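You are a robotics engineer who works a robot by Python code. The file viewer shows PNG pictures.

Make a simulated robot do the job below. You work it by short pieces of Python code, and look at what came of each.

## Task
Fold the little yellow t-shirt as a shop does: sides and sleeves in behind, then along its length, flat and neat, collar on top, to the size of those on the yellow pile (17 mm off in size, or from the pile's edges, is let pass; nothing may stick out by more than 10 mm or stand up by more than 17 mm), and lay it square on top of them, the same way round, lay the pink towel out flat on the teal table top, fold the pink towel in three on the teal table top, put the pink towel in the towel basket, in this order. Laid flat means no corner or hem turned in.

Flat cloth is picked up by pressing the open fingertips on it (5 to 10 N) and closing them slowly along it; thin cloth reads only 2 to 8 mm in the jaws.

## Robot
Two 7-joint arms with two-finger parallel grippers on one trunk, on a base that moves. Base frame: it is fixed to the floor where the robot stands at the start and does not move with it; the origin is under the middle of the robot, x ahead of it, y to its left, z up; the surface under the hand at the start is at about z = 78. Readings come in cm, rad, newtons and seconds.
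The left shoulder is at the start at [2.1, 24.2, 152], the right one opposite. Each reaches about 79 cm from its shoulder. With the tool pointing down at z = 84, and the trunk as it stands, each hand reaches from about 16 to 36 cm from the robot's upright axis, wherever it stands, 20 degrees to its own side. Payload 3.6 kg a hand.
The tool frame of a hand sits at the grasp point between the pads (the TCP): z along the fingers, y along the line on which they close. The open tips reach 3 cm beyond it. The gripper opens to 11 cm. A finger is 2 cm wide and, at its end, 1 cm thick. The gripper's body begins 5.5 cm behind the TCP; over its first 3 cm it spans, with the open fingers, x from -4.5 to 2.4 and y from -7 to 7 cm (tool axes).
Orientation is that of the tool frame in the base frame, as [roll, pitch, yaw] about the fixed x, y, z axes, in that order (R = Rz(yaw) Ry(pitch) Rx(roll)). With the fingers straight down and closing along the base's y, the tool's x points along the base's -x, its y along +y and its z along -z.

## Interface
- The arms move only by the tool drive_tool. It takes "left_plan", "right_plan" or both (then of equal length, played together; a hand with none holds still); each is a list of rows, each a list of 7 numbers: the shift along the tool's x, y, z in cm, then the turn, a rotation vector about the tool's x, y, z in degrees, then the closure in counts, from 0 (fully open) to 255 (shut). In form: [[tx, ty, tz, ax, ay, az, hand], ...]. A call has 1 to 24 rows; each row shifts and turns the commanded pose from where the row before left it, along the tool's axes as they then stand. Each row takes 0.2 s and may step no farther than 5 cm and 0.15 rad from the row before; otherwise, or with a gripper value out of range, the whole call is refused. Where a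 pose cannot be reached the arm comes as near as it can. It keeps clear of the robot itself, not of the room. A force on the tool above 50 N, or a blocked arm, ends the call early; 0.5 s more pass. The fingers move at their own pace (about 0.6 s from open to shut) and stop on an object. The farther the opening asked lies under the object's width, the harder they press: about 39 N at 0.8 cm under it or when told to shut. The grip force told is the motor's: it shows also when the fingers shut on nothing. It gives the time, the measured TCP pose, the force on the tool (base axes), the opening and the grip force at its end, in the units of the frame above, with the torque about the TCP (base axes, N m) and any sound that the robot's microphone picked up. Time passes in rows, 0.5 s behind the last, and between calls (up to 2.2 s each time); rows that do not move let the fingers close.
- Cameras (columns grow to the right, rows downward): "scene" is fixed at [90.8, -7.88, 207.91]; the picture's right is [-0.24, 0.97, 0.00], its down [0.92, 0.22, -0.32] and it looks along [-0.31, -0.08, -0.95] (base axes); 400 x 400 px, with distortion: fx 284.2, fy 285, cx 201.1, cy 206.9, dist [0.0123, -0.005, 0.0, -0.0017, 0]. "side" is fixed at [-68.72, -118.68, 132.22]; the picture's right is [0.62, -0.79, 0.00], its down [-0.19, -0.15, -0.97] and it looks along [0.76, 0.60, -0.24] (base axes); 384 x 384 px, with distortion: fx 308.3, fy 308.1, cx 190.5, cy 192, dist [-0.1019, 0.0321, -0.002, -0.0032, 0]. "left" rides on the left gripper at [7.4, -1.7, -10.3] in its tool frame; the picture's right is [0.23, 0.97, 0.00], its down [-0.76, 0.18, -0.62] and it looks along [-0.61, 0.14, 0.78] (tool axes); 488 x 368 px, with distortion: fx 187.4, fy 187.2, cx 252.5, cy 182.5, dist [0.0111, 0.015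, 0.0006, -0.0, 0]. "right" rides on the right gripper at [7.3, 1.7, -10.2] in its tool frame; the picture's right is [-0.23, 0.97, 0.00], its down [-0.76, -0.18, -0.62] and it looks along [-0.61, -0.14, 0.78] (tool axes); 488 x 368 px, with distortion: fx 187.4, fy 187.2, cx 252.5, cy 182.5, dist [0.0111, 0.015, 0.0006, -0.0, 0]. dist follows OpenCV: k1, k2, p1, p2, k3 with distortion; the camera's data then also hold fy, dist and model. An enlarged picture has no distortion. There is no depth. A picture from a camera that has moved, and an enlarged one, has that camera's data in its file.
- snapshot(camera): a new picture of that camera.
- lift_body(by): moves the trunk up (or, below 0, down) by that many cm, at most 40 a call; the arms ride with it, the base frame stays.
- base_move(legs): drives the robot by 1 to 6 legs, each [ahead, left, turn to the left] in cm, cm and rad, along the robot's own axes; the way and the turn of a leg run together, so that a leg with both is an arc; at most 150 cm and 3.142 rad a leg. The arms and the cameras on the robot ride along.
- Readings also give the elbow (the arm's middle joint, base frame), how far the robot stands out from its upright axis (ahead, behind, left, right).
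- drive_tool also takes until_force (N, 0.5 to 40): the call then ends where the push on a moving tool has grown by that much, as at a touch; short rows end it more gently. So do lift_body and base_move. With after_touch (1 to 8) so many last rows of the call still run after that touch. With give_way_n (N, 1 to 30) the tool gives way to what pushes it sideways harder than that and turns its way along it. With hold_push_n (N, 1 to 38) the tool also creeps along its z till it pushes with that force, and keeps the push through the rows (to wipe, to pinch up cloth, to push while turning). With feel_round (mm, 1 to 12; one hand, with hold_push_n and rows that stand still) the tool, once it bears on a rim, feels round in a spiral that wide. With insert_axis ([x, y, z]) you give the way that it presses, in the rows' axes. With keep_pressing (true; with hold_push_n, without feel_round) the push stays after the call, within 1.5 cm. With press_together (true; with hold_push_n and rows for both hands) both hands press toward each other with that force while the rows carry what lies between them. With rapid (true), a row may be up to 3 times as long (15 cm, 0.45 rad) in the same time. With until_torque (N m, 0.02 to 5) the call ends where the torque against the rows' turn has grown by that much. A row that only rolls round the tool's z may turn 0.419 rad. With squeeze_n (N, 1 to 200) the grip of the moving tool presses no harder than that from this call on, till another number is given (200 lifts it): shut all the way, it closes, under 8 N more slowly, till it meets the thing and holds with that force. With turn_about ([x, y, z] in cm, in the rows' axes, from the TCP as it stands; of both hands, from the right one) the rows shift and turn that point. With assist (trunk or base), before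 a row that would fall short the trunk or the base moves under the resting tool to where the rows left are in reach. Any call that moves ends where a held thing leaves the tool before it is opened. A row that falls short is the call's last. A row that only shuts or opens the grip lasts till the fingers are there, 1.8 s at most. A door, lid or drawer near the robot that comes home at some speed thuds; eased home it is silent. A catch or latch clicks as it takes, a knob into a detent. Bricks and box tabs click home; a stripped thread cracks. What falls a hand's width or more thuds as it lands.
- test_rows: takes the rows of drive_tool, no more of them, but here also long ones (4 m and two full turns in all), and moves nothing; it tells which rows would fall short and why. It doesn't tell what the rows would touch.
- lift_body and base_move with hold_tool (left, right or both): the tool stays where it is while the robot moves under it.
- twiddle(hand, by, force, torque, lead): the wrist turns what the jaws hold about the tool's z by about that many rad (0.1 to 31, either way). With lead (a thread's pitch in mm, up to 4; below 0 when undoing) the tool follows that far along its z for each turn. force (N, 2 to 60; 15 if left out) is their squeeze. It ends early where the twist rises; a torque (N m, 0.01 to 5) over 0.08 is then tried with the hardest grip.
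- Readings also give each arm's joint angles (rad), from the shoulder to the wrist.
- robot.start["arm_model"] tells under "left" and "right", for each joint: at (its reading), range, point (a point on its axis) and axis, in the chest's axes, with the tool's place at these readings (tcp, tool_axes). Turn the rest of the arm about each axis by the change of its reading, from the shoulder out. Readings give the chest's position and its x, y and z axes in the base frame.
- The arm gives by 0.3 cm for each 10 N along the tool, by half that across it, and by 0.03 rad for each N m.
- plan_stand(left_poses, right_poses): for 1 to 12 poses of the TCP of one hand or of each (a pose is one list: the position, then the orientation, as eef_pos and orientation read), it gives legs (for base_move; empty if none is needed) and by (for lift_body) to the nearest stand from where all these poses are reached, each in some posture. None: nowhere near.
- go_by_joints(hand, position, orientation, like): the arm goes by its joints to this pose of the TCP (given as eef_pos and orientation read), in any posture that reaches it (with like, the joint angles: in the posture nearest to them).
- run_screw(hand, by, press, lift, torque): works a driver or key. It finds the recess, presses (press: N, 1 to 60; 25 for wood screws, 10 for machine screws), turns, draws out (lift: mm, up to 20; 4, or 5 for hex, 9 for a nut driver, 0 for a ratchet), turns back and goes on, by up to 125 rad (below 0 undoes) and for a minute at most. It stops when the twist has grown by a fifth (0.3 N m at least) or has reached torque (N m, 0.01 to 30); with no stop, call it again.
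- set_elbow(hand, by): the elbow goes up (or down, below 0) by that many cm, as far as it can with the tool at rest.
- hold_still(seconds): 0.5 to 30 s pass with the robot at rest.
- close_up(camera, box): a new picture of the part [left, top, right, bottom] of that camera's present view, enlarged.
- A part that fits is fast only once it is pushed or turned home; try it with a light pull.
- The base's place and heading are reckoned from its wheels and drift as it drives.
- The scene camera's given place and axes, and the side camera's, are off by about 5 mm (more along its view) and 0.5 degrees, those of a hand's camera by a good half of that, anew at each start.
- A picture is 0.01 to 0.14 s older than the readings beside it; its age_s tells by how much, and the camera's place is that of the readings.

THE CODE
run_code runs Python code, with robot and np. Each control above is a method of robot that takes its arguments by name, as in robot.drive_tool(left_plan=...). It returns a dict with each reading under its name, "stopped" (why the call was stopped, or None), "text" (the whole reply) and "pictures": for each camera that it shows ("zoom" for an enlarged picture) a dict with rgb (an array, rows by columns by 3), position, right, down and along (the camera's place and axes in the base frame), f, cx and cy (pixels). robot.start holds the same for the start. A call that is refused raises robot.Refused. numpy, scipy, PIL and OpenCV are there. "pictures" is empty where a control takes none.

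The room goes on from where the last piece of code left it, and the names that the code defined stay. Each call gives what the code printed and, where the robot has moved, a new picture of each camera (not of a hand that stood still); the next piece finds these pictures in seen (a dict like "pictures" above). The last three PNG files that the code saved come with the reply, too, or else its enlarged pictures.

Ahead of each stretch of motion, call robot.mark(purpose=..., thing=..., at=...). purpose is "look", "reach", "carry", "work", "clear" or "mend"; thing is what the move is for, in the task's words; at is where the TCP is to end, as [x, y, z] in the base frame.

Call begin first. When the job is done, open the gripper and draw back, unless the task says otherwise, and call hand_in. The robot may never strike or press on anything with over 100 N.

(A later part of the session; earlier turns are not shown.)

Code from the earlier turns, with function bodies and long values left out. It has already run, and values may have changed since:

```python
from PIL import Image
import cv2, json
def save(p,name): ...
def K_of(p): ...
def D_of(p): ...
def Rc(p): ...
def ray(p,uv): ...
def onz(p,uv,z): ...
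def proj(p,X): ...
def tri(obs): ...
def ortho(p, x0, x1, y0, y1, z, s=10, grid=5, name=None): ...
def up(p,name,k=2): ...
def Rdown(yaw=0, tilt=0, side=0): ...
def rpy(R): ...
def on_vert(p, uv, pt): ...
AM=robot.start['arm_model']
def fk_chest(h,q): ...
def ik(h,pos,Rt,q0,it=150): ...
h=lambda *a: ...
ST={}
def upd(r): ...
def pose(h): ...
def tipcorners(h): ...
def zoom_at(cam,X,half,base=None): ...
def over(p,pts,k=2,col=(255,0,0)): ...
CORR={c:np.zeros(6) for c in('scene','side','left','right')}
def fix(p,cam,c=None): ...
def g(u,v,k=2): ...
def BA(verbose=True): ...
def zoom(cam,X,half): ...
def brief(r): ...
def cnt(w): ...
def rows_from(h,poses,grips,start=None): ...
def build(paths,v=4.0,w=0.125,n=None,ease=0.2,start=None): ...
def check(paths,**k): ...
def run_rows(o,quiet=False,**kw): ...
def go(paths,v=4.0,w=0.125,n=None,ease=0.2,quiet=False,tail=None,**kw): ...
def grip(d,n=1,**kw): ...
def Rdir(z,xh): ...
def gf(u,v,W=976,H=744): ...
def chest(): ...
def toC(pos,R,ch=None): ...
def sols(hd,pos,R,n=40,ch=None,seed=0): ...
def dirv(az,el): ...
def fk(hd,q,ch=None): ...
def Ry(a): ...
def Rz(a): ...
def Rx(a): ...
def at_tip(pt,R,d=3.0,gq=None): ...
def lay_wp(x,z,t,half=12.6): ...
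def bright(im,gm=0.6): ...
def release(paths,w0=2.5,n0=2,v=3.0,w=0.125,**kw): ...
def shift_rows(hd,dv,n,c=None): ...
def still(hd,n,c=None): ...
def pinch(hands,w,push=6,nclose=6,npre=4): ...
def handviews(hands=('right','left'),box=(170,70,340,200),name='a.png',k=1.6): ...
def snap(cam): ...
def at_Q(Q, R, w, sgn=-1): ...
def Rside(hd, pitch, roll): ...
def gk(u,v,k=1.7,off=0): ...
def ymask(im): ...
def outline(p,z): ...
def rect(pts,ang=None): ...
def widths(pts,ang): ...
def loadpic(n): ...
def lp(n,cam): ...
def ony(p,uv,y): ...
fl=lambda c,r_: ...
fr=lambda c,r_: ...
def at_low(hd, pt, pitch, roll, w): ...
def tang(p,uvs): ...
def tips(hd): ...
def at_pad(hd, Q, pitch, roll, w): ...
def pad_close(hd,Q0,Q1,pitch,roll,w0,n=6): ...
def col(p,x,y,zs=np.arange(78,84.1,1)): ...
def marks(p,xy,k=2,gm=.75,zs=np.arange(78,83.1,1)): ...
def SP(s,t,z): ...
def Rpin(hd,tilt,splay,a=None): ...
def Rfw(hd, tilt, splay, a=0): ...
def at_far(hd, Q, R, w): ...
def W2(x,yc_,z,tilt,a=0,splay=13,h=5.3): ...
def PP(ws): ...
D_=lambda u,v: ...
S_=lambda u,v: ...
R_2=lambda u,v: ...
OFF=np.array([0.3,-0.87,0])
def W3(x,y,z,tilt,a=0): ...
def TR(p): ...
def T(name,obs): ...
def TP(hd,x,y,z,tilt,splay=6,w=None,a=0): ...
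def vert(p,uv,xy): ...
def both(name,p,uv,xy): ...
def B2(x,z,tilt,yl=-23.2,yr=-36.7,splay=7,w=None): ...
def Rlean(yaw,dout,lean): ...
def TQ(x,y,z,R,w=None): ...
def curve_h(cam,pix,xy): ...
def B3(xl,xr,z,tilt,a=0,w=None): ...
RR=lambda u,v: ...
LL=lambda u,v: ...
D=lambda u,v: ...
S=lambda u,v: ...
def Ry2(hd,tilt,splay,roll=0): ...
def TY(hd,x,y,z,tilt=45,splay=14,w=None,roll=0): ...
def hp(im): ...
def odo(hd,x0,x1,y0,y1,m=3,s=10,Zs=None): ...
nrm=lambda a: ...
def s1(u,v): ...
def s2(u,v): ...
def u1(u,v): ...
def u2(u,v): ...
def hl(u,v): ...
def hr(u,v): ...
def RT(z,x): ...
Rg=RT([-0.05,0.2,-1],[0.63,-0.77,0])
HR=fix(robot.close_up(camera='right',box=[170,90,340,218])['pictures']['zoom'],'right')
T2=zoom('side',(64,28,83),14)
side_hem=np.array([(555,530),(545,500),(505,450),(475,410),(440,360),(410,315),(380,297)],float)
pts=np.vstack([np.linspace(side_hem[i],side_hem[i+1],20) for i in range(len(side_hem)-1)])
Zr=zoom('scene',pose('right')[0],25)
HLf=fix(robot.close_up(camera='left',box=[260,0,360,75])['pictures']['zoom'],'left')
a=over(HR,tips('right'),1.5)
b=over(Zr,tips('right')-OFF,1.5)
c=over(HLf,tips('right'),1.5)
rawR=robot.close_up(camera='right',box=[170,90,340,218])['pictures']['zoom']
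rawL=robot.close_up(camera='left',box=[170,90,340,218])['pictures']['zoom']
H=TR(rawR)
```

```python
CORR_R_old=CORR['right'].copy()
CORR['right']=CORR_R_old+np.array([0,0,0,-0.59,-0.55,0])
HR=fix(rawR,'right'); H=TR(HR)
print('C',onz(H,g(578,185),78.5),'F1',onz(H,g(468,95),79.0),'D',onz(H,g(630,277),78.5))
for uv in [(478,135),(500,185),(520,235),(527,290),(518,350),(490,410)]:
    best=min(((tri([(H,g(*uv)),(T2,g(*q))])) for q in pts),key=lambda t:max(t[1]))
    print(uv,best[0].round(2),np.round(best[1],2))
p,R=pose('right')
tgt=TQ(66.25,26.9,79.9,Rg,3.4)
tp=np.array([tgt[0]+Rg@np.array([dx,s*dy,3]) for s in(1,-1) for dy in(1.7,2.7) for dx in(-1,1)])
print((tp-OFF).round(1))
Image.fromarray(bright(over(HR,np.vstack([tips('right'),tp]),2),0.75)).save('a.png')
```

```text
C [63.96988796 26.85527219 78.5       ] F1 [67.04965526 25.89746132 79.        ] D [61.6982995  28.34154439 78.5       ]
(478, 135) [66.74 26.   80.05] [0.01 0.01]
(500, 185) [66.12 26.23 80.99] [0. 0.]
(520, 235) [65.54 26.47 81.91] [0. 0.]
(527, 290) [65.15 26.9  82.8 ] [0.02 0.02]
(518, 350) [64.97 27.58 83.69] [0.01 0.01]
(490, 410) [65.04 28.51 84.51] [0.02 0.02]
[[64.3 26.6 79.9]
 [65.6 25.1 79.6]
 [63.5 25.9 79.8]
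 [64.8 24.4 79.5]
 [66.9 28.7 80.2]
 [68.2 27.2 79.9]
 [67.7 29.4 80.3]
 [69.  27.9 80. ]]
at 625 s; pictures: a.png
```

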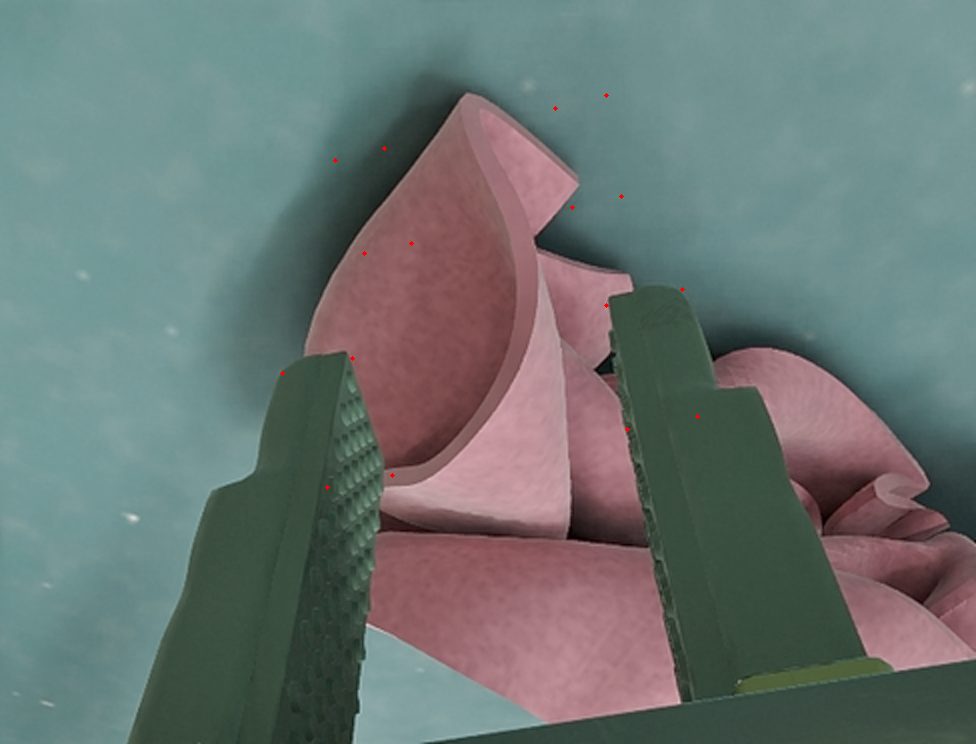

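```python
Rg2=RT([0.03,0.36,-0.93],[0.25,-0.95,0])
path={'right':[TQ(65.85,25.7,84.2,Rg2,3.4),TQ(65.95,27.35,80.0,Rg2,3.4)]}
check(path,v=2)
r=go(path,v=2)
HR=fix(robot.close_up(camera='right',box=[170,70,340,198])['pictures']['zoom'],'right')
up(bright(HR['rgb'],0.75),'a.png',2)
T2=zoom('side',(64,28,83),14); up(bright(T2['rgb'],0.75),'b.png',2)
```

```text
8 rows: every row is in reach
  > right joints allow a turn about the tool's z of: [3.665, -2.269]
stopped=None t=626.7
 left [56.81, 50.4, 102.99] rpy [180.0, -49.0, -53.0] F [0.3, -0.2, -0.3] w 5.15 gf 0.0
 right [66.02, 26.78, 82.73] rpy [-172.0, 20.0, -73.0] F [-0.1, -0.1, 0.0] w 3.49 gf 0.1
at 627 s; pictures: scene, right, side, a.png, b.png
```

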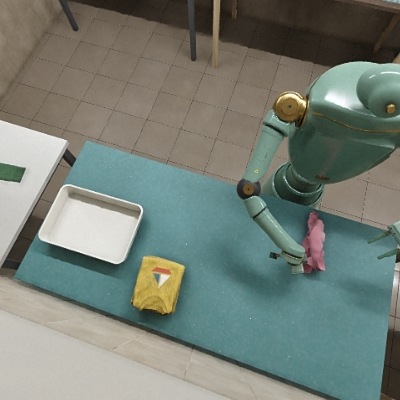

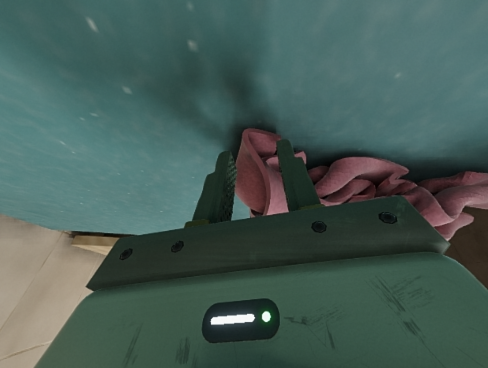

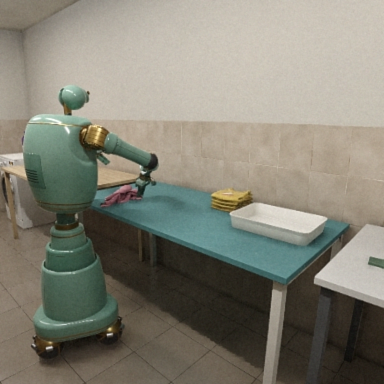

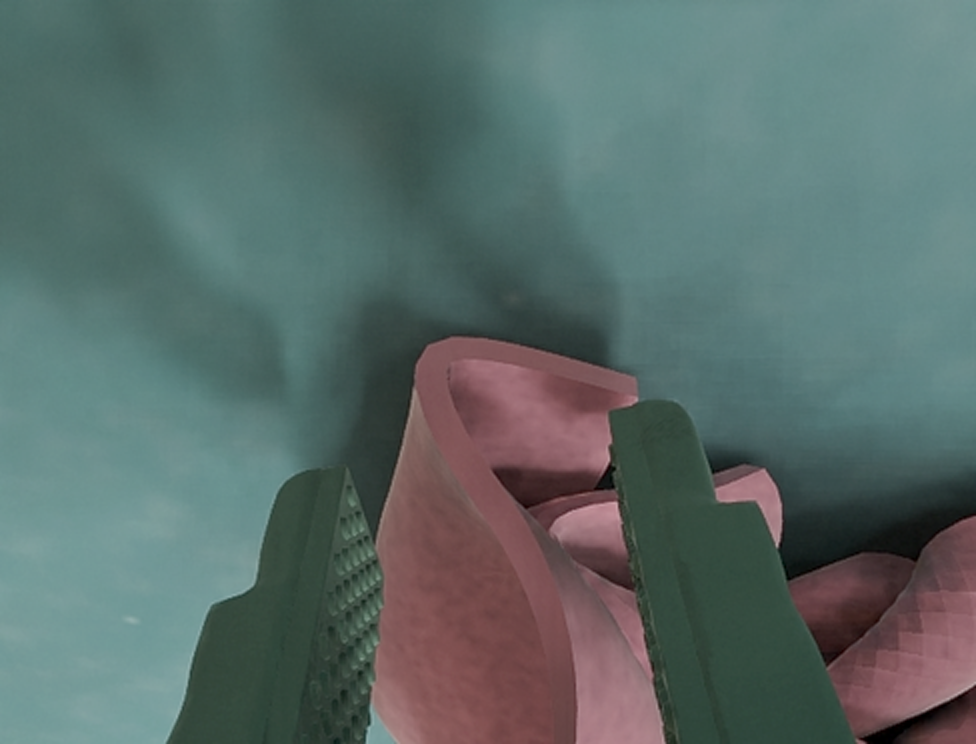

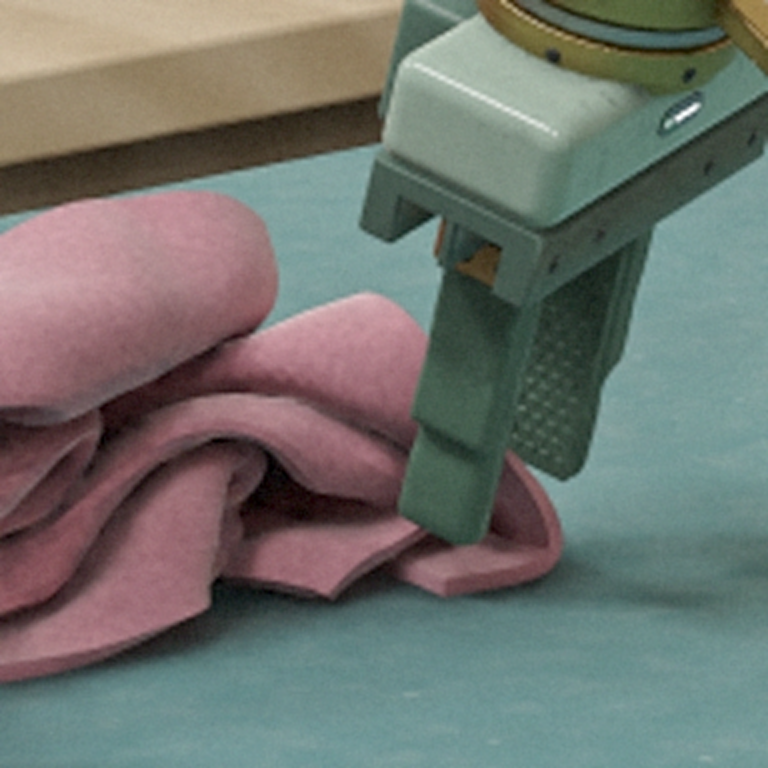

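```python
RH=RT([0.68,0.42,-0.6],[0.3,-0.3,1])
path={'right':[TQ(65.5,26,86,Rg2),TQ(64,25,104,RT([0.35,0.4,-0.85],[0.7,-0.6,0.2])),TQ(62,25,123,RH)]}
t=check(path,v=4)
if 'short' not in t:
    r=grip({'right':255},n=1)
    robot.mark(purpose='work',thing='pink towel',at=[60,24,125])
    r=go(path,v=3.5)
    S=zoom('side',(60,25,102),48); up(bright(S['rgb'],0.75),'a.png',2.4)
    Z=zoom('scene',(60,25,100),50); up(bright(Z['rgb'],0.75),'b.png',2.2)
    L=snap('left'); up(bright(L['rgb'],0.75),'c.png',2)
```

```text
19 rows: every row is in reach
  > right joints allow a turn about the tool's z of: [3.665, -2.269]
stopped=None t=627.3
 left [56.82, 50.42, 102.98] rpy [180.0, -49.0, -53.0] F [0.4, -0.1, -0.3] w 5.15 gf 0.0
 right [66.05, 26.82, 82.8] rpy [-172.0, 20.0, -72.0] F [-0.1, 0.0, -0.1] w 0.29 gf 39.0
  > right joints allow a turn about the tool's z of: [4.189, -1.745]
stopped=None t=632.2
 left [56.82, 50.41, 102.99] rpy [180.0, -49.0, -53.0] F [0.5, -0.1, -0.4] w 5.15 gf 0.1
 right [60.11, 24.53, 124.76] rpy [-150.0, -46.0, -7.0] F [-0.5, -0.1, -0.8] w 0.29 gf 39.1
at 633 s; pictures: scene, right, side, a.png, b.png, c.png
```

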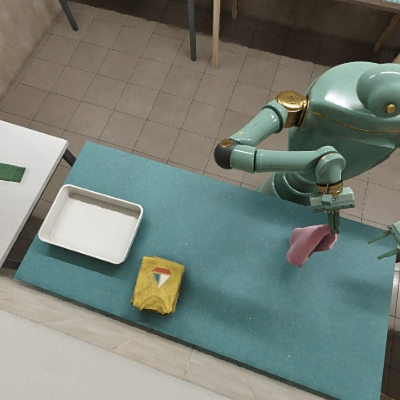

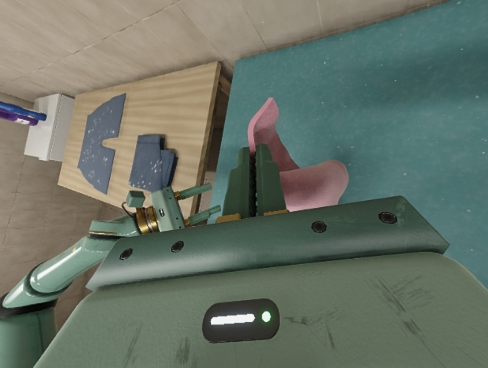

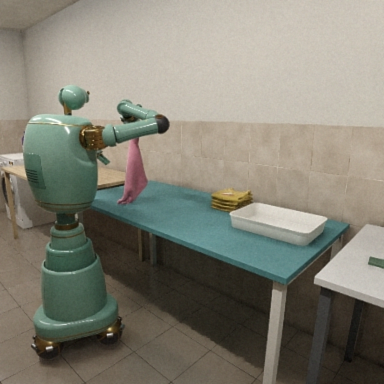

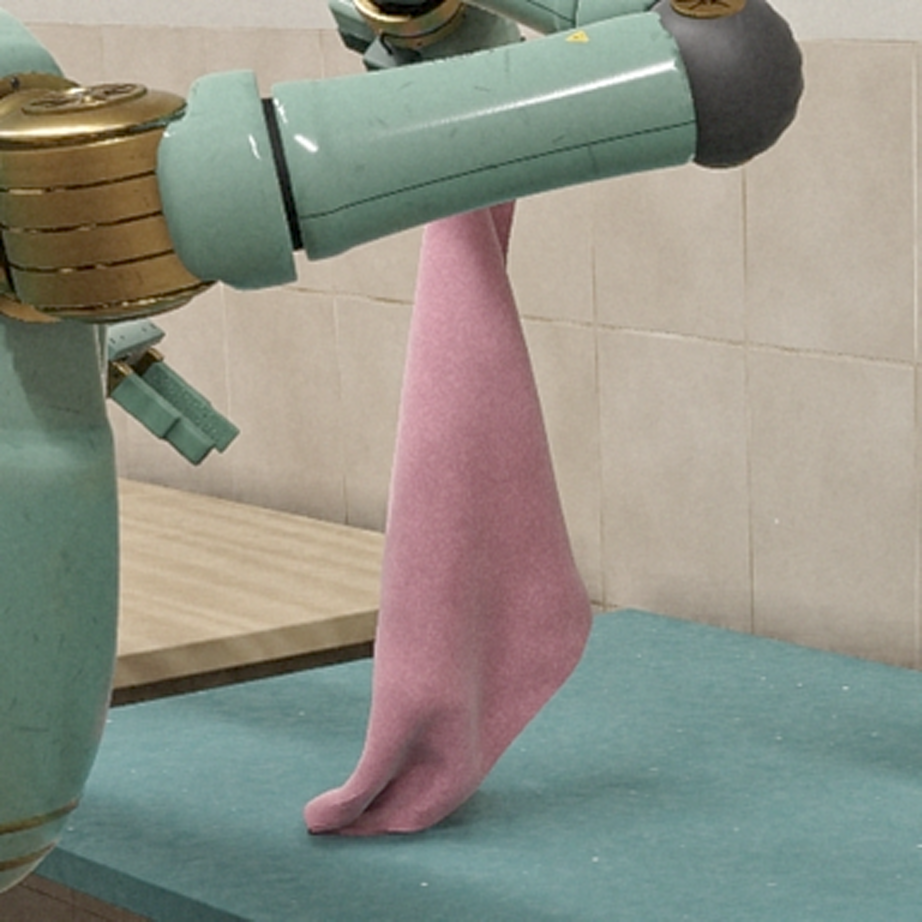

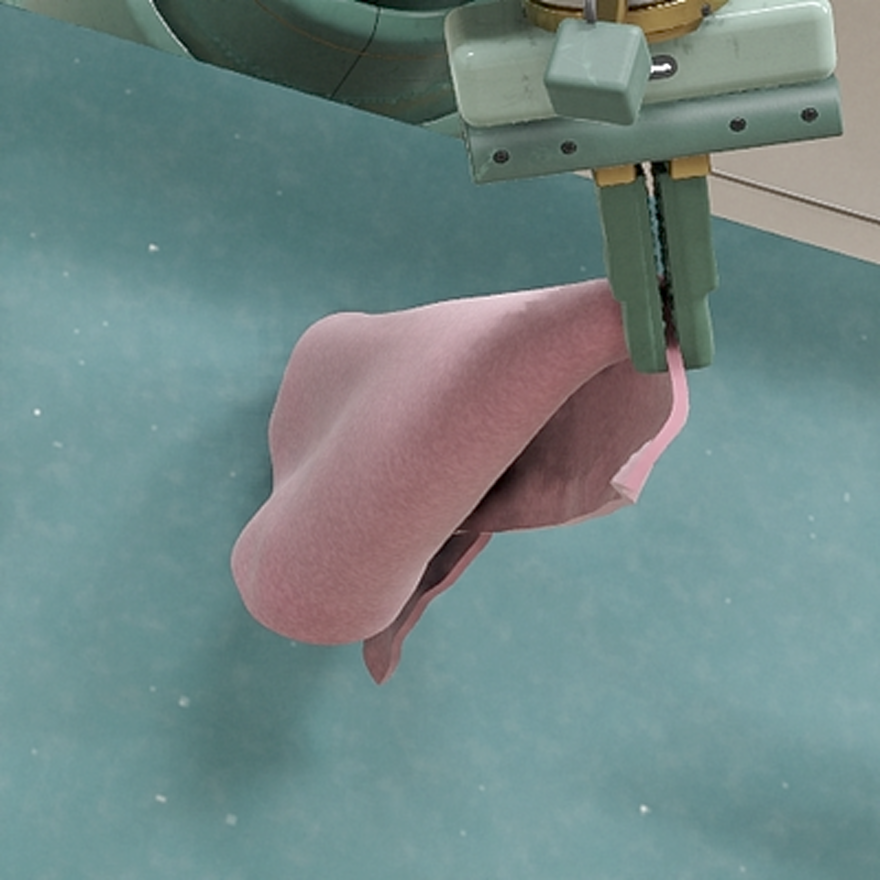

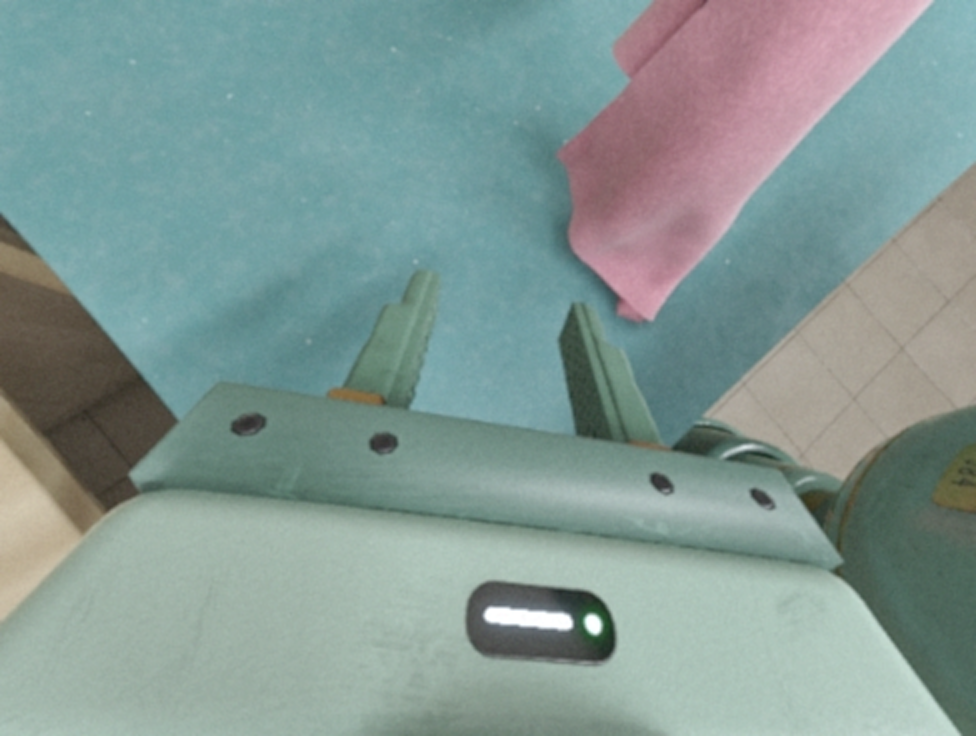

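```python
Z=zoom('scene',(60,27,84),30); S=zoom('side',(58,27,86),24)
L=fix(robot.close_up(camera='left',box=[240,0,470,173])['pictures']['zoom'],'left')
up(bright(Z['rgb'],0.7),'a.png',2.4); up(bright(S['rgb'],0.75),'b.png',2.4); up(bright(L['rgb'],0.75),'c.png',2)
```

```text
at 635 s; pictures: a.png, b.png, c.png
```

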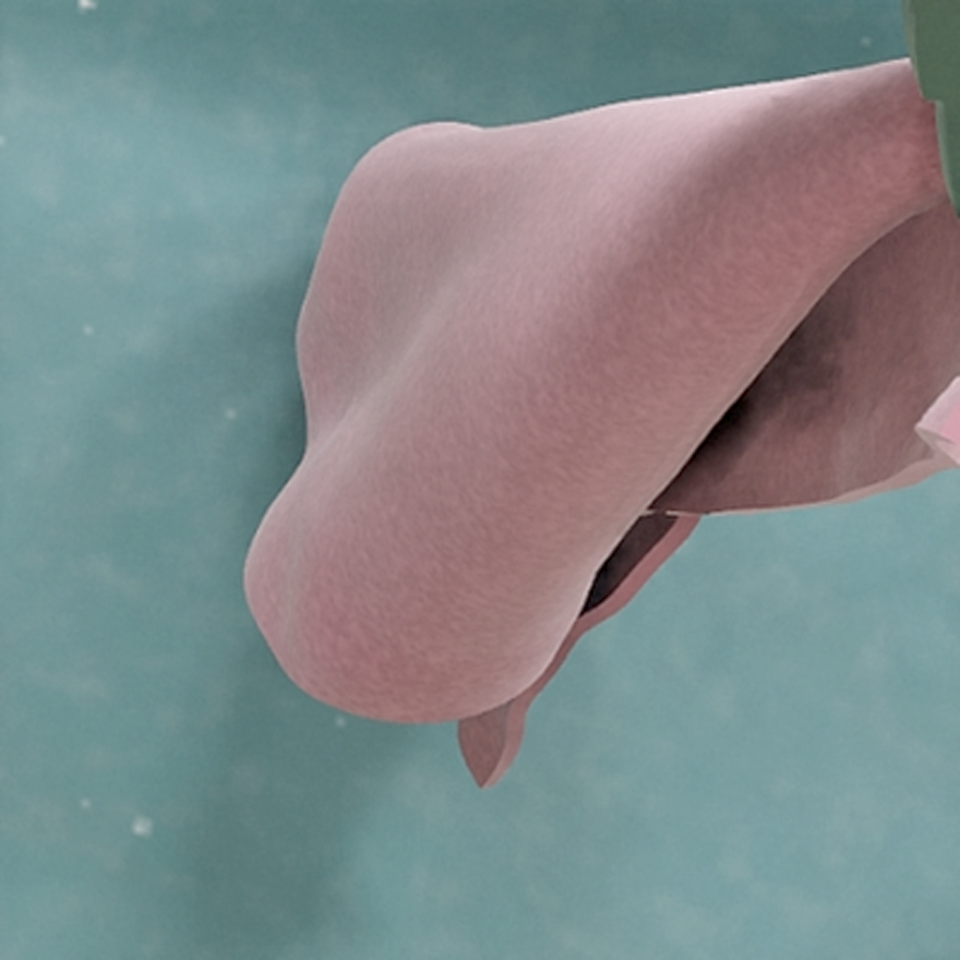

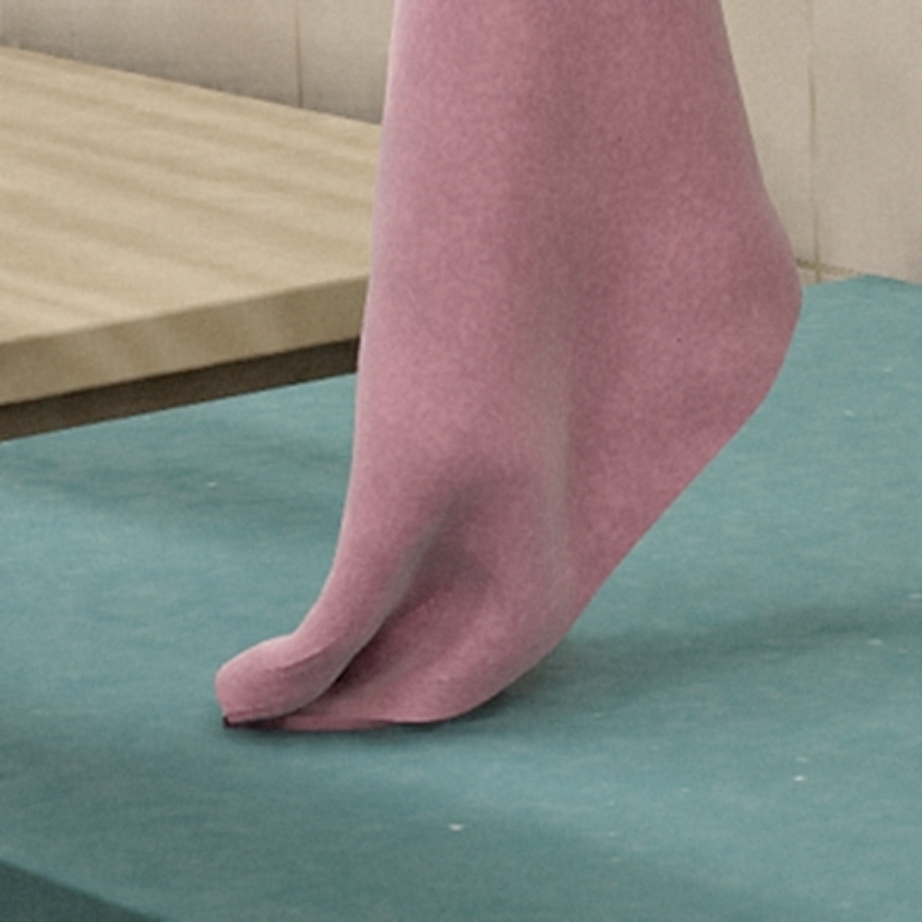

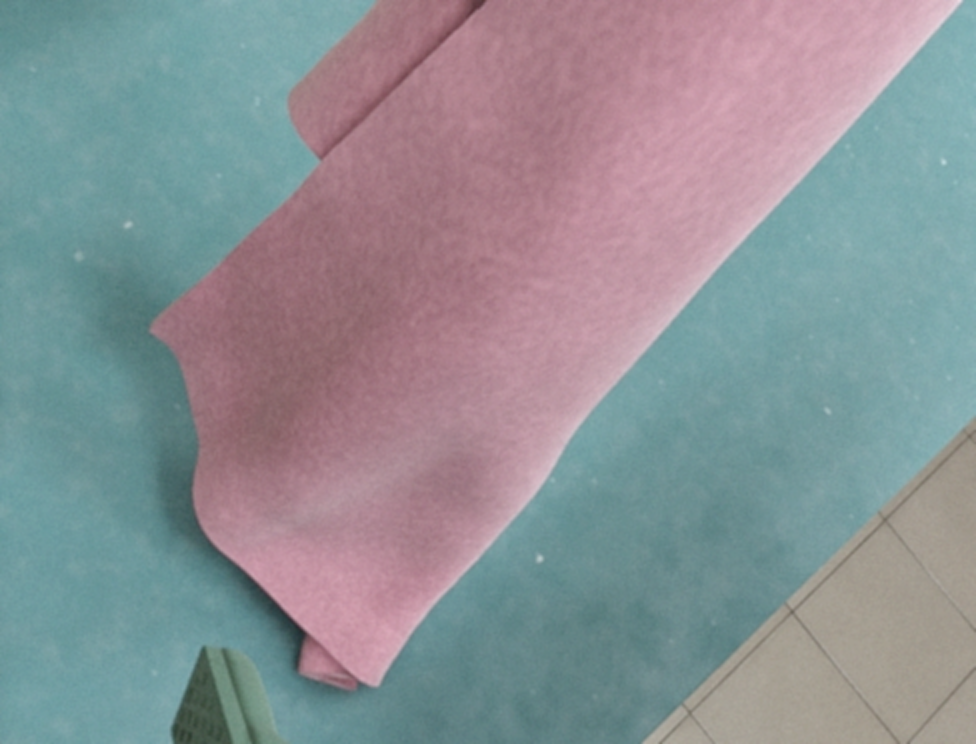

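```python
k=2.4
Q=T('Q',[(Z,g(484,786,k)),(TR(L),g(150,329,2))])
def match(pa,uv,ka,pb,poly,kb):
    poly=np.array(poly,float); P=np.vstack([np.linspace(poly[i],poly[i+1],30) for i in range(len(poly)-1)])
    best=min((tri([(pa,g(*uv,ka)),(pb,g(*q,kb))]) for q in P),key=lambda t:max(t[1])); print(uv,best[0].round(2),np.round(best[1],2)); return best[0]
edge=[(150,329),(215,270),(320,160),(400,85),(487,0)]
for uv in [(520,715),(545,680),(585,630),(630,595),(695,520)]: match(Z,uv,k,TR(L),edge,2)
print(onz(TR(L),g(200,520,2),78.4),onz(TR(L),g(378,685,2),80),onz(TR(L),g(300,672,2),78.4),onz(S,g(225,725,k),78.2))
T('roll',[(S,g(800,330,k)),(TR(L),g(290,100,2))])
```

```text
Q [68.11 27.93 84.21] [0.12 0.12]
(520, 715) [66.81 27.28 88.59] [0. 0.]
(545, 680) [66.23 27.12 90.81] [0.01 0.01]
(585, 630) [65.41 27.04 93.76] [0.01 0.01]
(630, 595) [64.76 27.39 95.76] [0.01 0.01]
(695, 520) [63.53 27.43 99.66] [0.01 0.01]
[61.21691145 28.98160327 78.4       ] [49.23702266 29.23338608 80.        ] [52.1980179  30.84042952 78.4       ] [49.30606636 29.56222424 78.2       ]
roll [68.93 21.57 89.73] [0.89 0.89]
at 635 s; pictures: none, as the robot has not moved
```

```python
p,R=pose('right'); print(R.round(2), ST['right_joint angles'],ST['left_joint angles'])
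print(AM['right']['range'])
RP1=Rz(38)@RH; RP2=Rz(75)@RH
print(RP2.round(2))
path={'right':[TQ(61,24,131,RP1),TQ(60,24,134,RP2)],'left':[TQ(58,47,101,Rside('left',35,0),4),TQ(58,45,100.5,Rside('left',18,90),4)]}
check(path)
for hd in path:
    print(hd,[q.round(2) for q in sols(hd,path[hd][-1][0],path[hd][-1][1])])
```

```text
[[ 0.69  0.25  0.68]
 [-0.08 -0.91  0.42]
 [ 0.72 -0.34 -0.61]] [1.878, 0.653, -1.234, 2.187, 1.656, -1.627, -1.168] [1.508, 1.328, -1.602, 2.29, 1.518, -0.691, -2.887]
[[-1.15192, 2.96706], [-0.40143, 2.56563], [-2.56563, 2.56563], [0.03491, 2.51327], [-2.86234, 2.86234], [-2.86234, 2.86234], [-3.00197, 3.00197]]
[[ 0.26  0.94 -0.23]
 [ 0.64  0.01  0.77]
 [ 0.72 -0.35 -0.6 ]]
29 rows: every row is in reach
right [array([ 2.44,  0.52, -1.99,  1.26, -0.62,  1.68, -1.26]), array([ 1.76,  0.38, -0.7 ,  1.26, -1.85,  2.24, -0.98])]
left [array([ 0.9 ,  1.06, -1.  ,  1.76, -1.02,  1.15,  1.38]), array([ 0.45,  0.34,  0.09,  1.76, -2.25,  2.18,  1.32]), array([ 0.45,  0.39,  0.04,  1.76,  2.4 , -2.09, -0.36]), array([ 1.84,  1.04, -2.25,  1.76, -2.83, -0.96, -1.79]), array([ 1.92, -0.31,  2.37,  1.76, -0.14, -2.83, -1.65]), array([ 1.92, -0.31,  2.37,  1.76,  0.46,  2.83, -1.05])]
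at 635 s; pictures: scene, side
```

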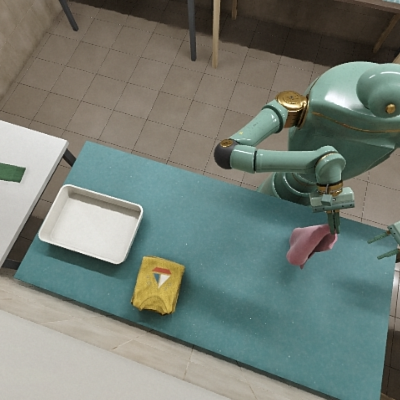

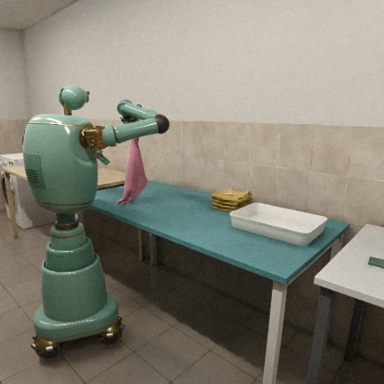

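```python
robot.mark(purpose='reach',thing='pink towel',at=[59,33,96])
path={'right':[TQ(61,24,131,RP1),TQ(60,24,133,RP2)],'left':[TQ(58,46,101,Rside('left',40,0),4),TQ(58.5,42,99.5,Rside('left',28,90),4)]}
t=check(path)
if 'short' not in t:
    r=go(path)
    robot.hold_still(seconds=1.0)
    print(ST['left_joint angles'],ST['right_joint angles'])
    S=zoom('side',(60,30,102),48); up(bright(S['rgb'],0.75),'a.png',2.4)
    Z=zoom('scene',(60,28,104),50); up(bright(Z['rgb'],0.75),'b.png',2.2)
    L=snap('left'); up(bright(L['rgb'],0.75),'c.png',2)
```

```text
29 rows: every row is in reach
  > left joints allow a turn about the tool's z of: [0.873, -5.411] | right joints allow a turn about the tool's z of: [5.934, -1.396]
  > left joints allow a turn about the tool's z of: [3.142, -4.189] | right joints allow a turn about the tool's z of: [5.411, -0.698]
stopped=None t=641.4
 left [58.57, 45.18, 100.94] rpy [-180.0, 62.0, 90.0] F [0.4, 0.7, -0.5] w 3.97 gf 0.1
 right [60.67, 22.22, 134.81] rpy [-150.0, -46.0, 68.0] F [-0.2, -0.1, -0.5] w 0.29 gf 39.4
[1.356, 1.054, -1.525, 1.824, 2.665, -0.92, -1.108] [1.67, 0.326, -0.562, 1.3, 2.854, -2.342, -2.403]
at 642 s; pictures: scene, right, left, side, a.png, b.png, c.png
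```

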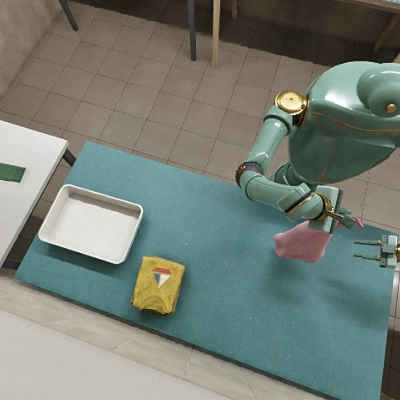

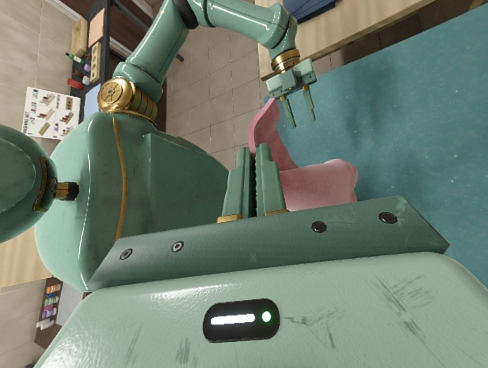

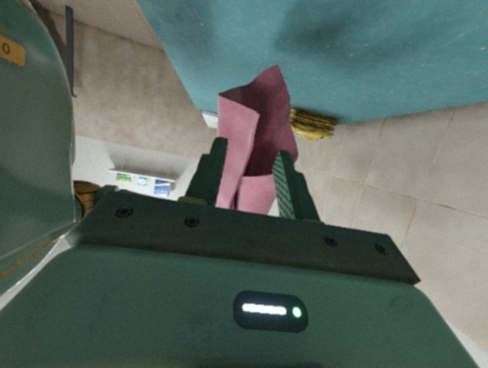

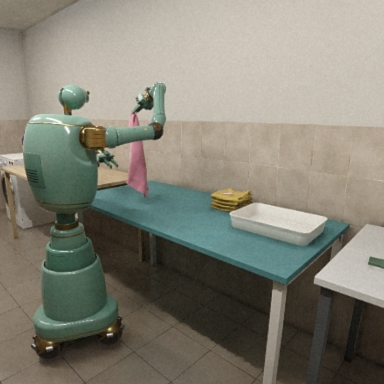

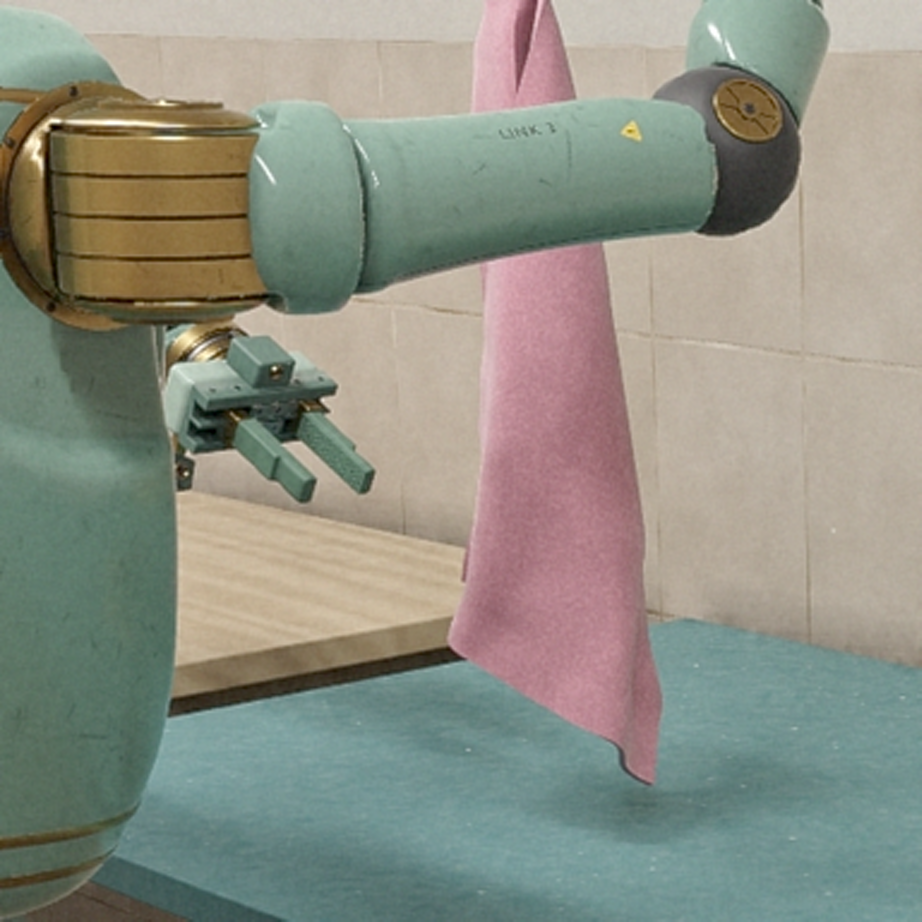

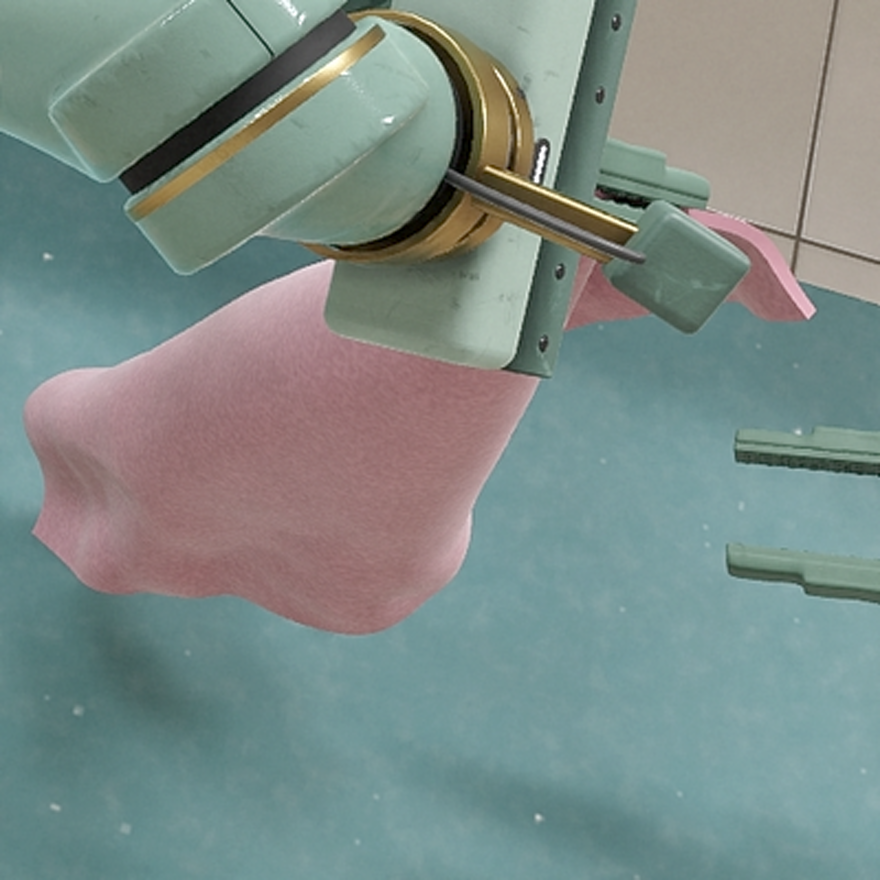

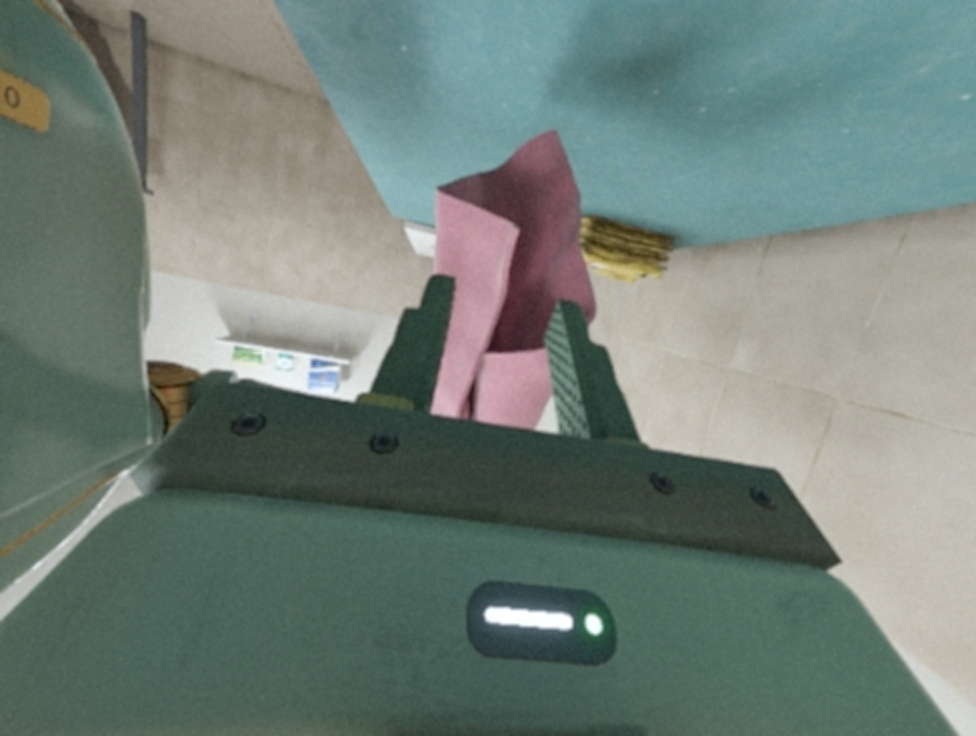

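```python
L=fix(robot.close_up(camera='left',box=[170,55,380,213])['pictures']['zoom'],'left')
S=zoom('side',(58,28,94),24); Z=zoom('scene',(59,27,95),30)
Rr=fix(robot.close_up(camera='right',box=[230,80,380,210])['pictures']['zoom'],'right')
up(bright(L['rgb'],0.7),'a.png',2); up(bright(np.hstack([S['rgb'],cv2.resize(Z['rgb'],(384,384))]),0.75),'b.png',2); up(bright(Rr['rgb'],0.75),'c.png',2)
```

```text
at 642 s; pictures: a.png, b.png, c.png
```

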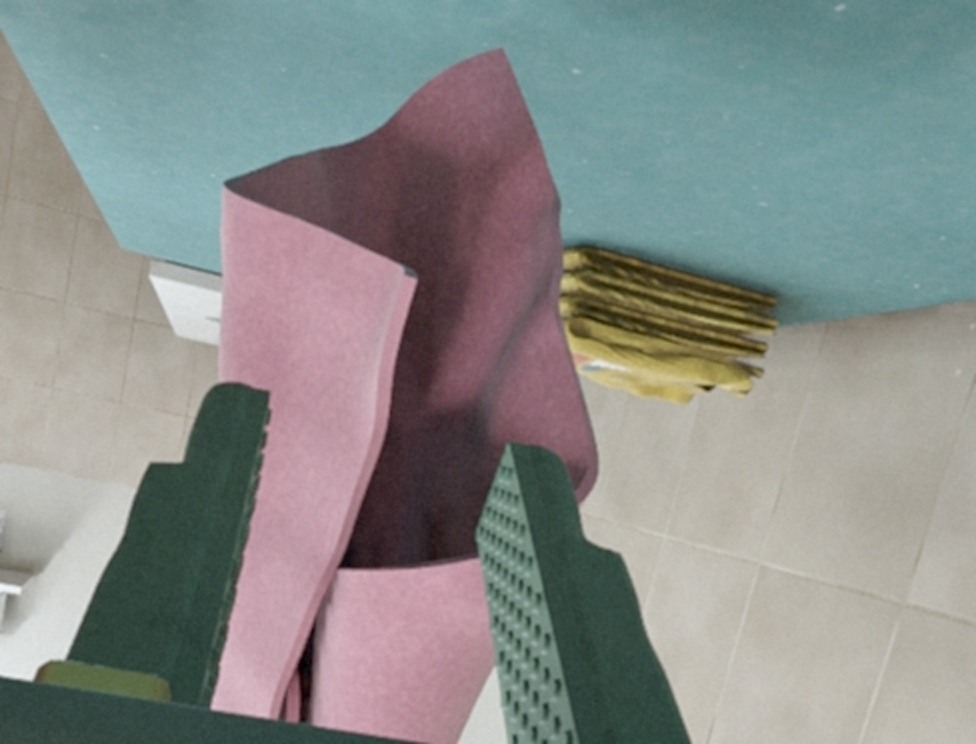

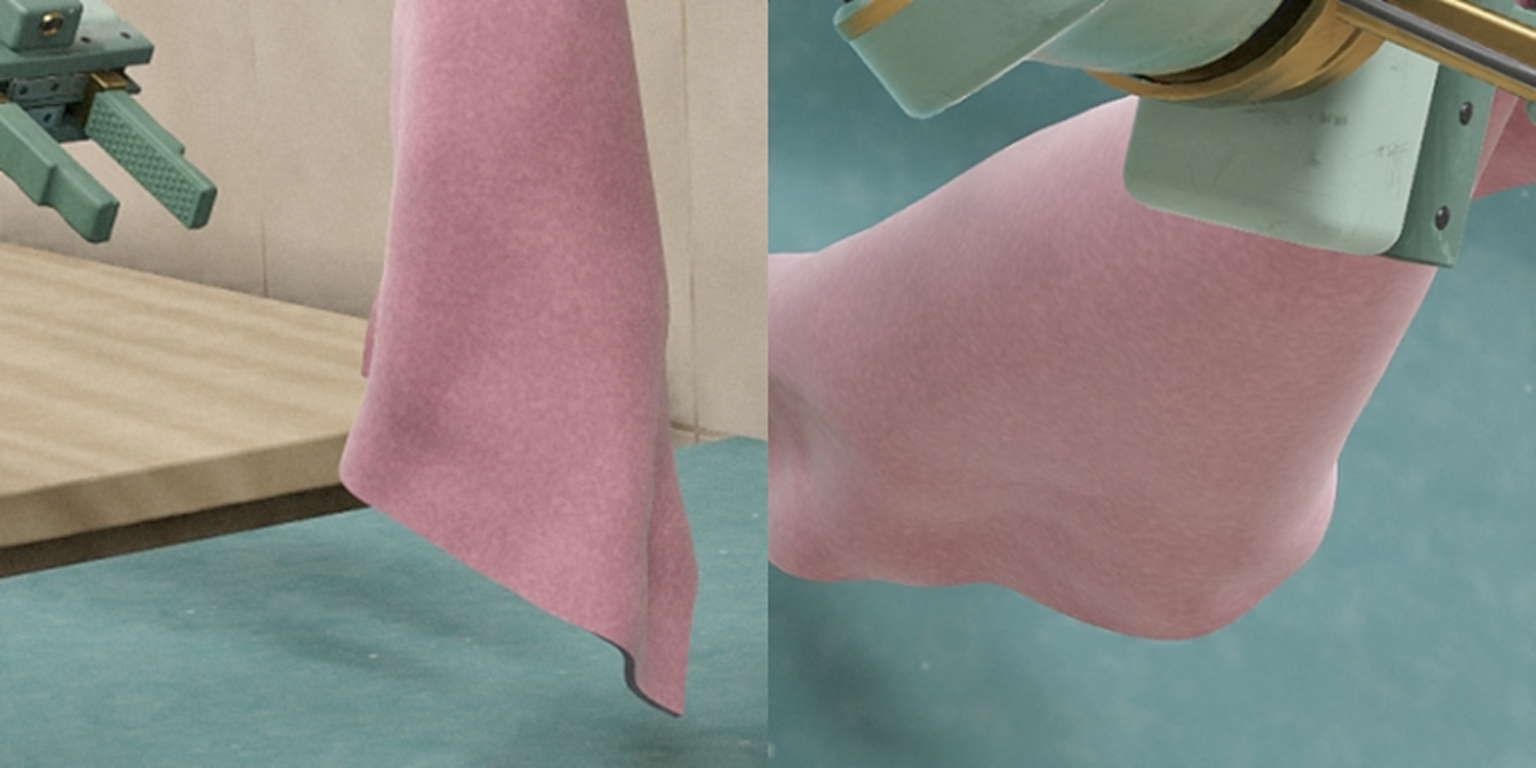

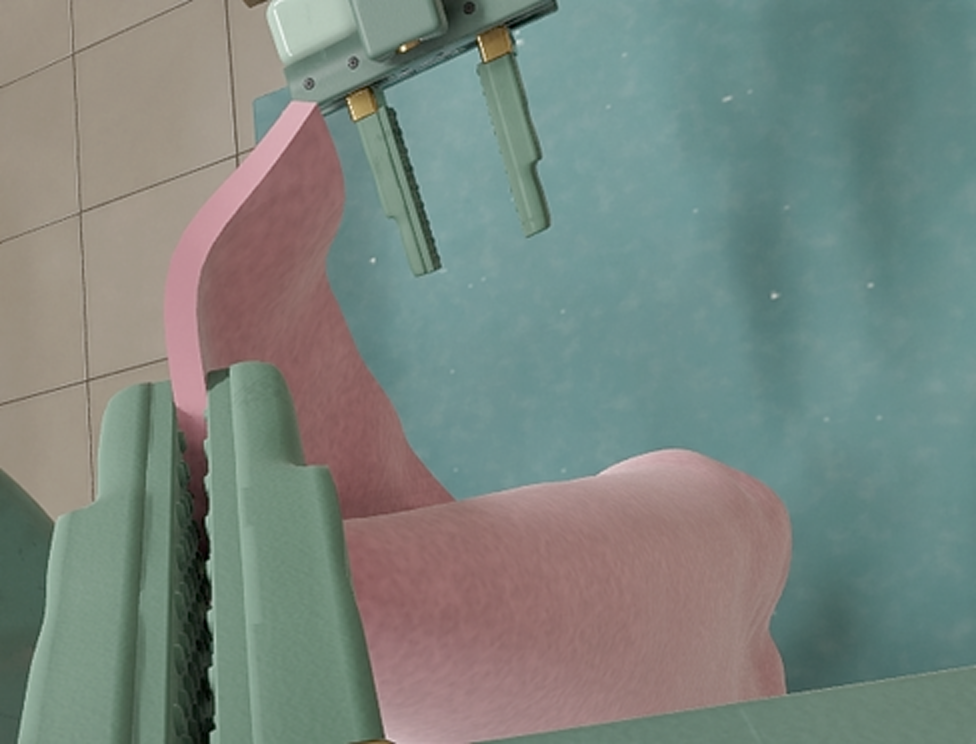

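```python
H=TR(L)
Q=T('Q',[(H,g(410,272)),(S,g(363,377))])
Bn=T('bend',[(H,g(226,186)),(S,g(345,485))])
A=T('A',[(H,g(503,48)),(S,g(681,715))])
match(H,(395,340),2,S,[(363,377),(368,320),(380,285),(392,200)],2)
match(H,(385,420),2,S,[(363,377),(368,320),(380,285),(392,200)],2)
gp=pose('right')[0]+2*pose('right')[1][:,2]-OFF
print('grip',gp,np.linalg.norm(Q-gp),np.linalg.norm(A-gp),np.linalg.norm(Q-Bn),np.linalg.norm(A-Bn))
print(ray(H,g(410,272)), H['position'])
```

```text
Q [59.27 30.44 93.81] [0.07 0.07]
bend [53.04 24.54 91.29] [0.04 0.04]
A [62.7  16.58 81.32] [0.06 0.06]
(395, 340) [59.24 30.01 95.68] [0.01 0.01]
(385, 420) [59.5  29.27 98.04] [0.02 0.02]
grip [ 60.12099594  23.25530962 133.60949188] 40.45543390126722 52.77486731546444 8.943196946686607 16.006519365275746
[[ 0.09704942 -0.97757457 -0.186894  ]] [56.57954309 57.27387479 98.87330086]
at 642 s; pictures: none, as the robot has not moved
```

```python
RQ=Rz(-32)@Rside('left',24,90)
zt=RQ[:,2]; tgt=np.array([57.85,28.3,94.2])
path={'left':[TQ(*(tgt-7*zt),RQ,4),TQ(*tgt,RQ,4)]}
t=check(path,v=2.5)
if 'short' not in t:
    r=go(path,v=2.5); print(ST['left_joint angles'])
    L=fix(robot.close_up(camera='left',box=[170,70,340,198])['pictures']['zoom'],'left')
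    S=zoom('side',(58,28,94),16); Z=zoom('scene',(59,29,95),25)
    up(bright(L['rgb'],0.7),'a.png',2); up(bright(np.hstack([S['rgb'],cv2.resize(Z['rgb'],(384,384))]),0.75),'b.png',2)
```

```text
10 rows: every row is in reach
  > left joints allow a turn about the tool's z of: [2.793, -4.189]
stopped=None t=644.8
 left [59.32, 31.01, 95.33] rpy [180.0, 66.0, 57.0] F [0.5, 0.3, -0.2] w 3.97 gf 0.0
 right [60.69, 22.17, 134.82] rpy [-150.0, -46.0, 67.0] F [-0.4, 0.1, -0.5] w 0.29 gf 38.9
[1.063, 0.347, -1.077, 1.194, 2.621, -1.735, -0.995]
at 645 s; pictures: scene, left, side, a.png, b.png
```

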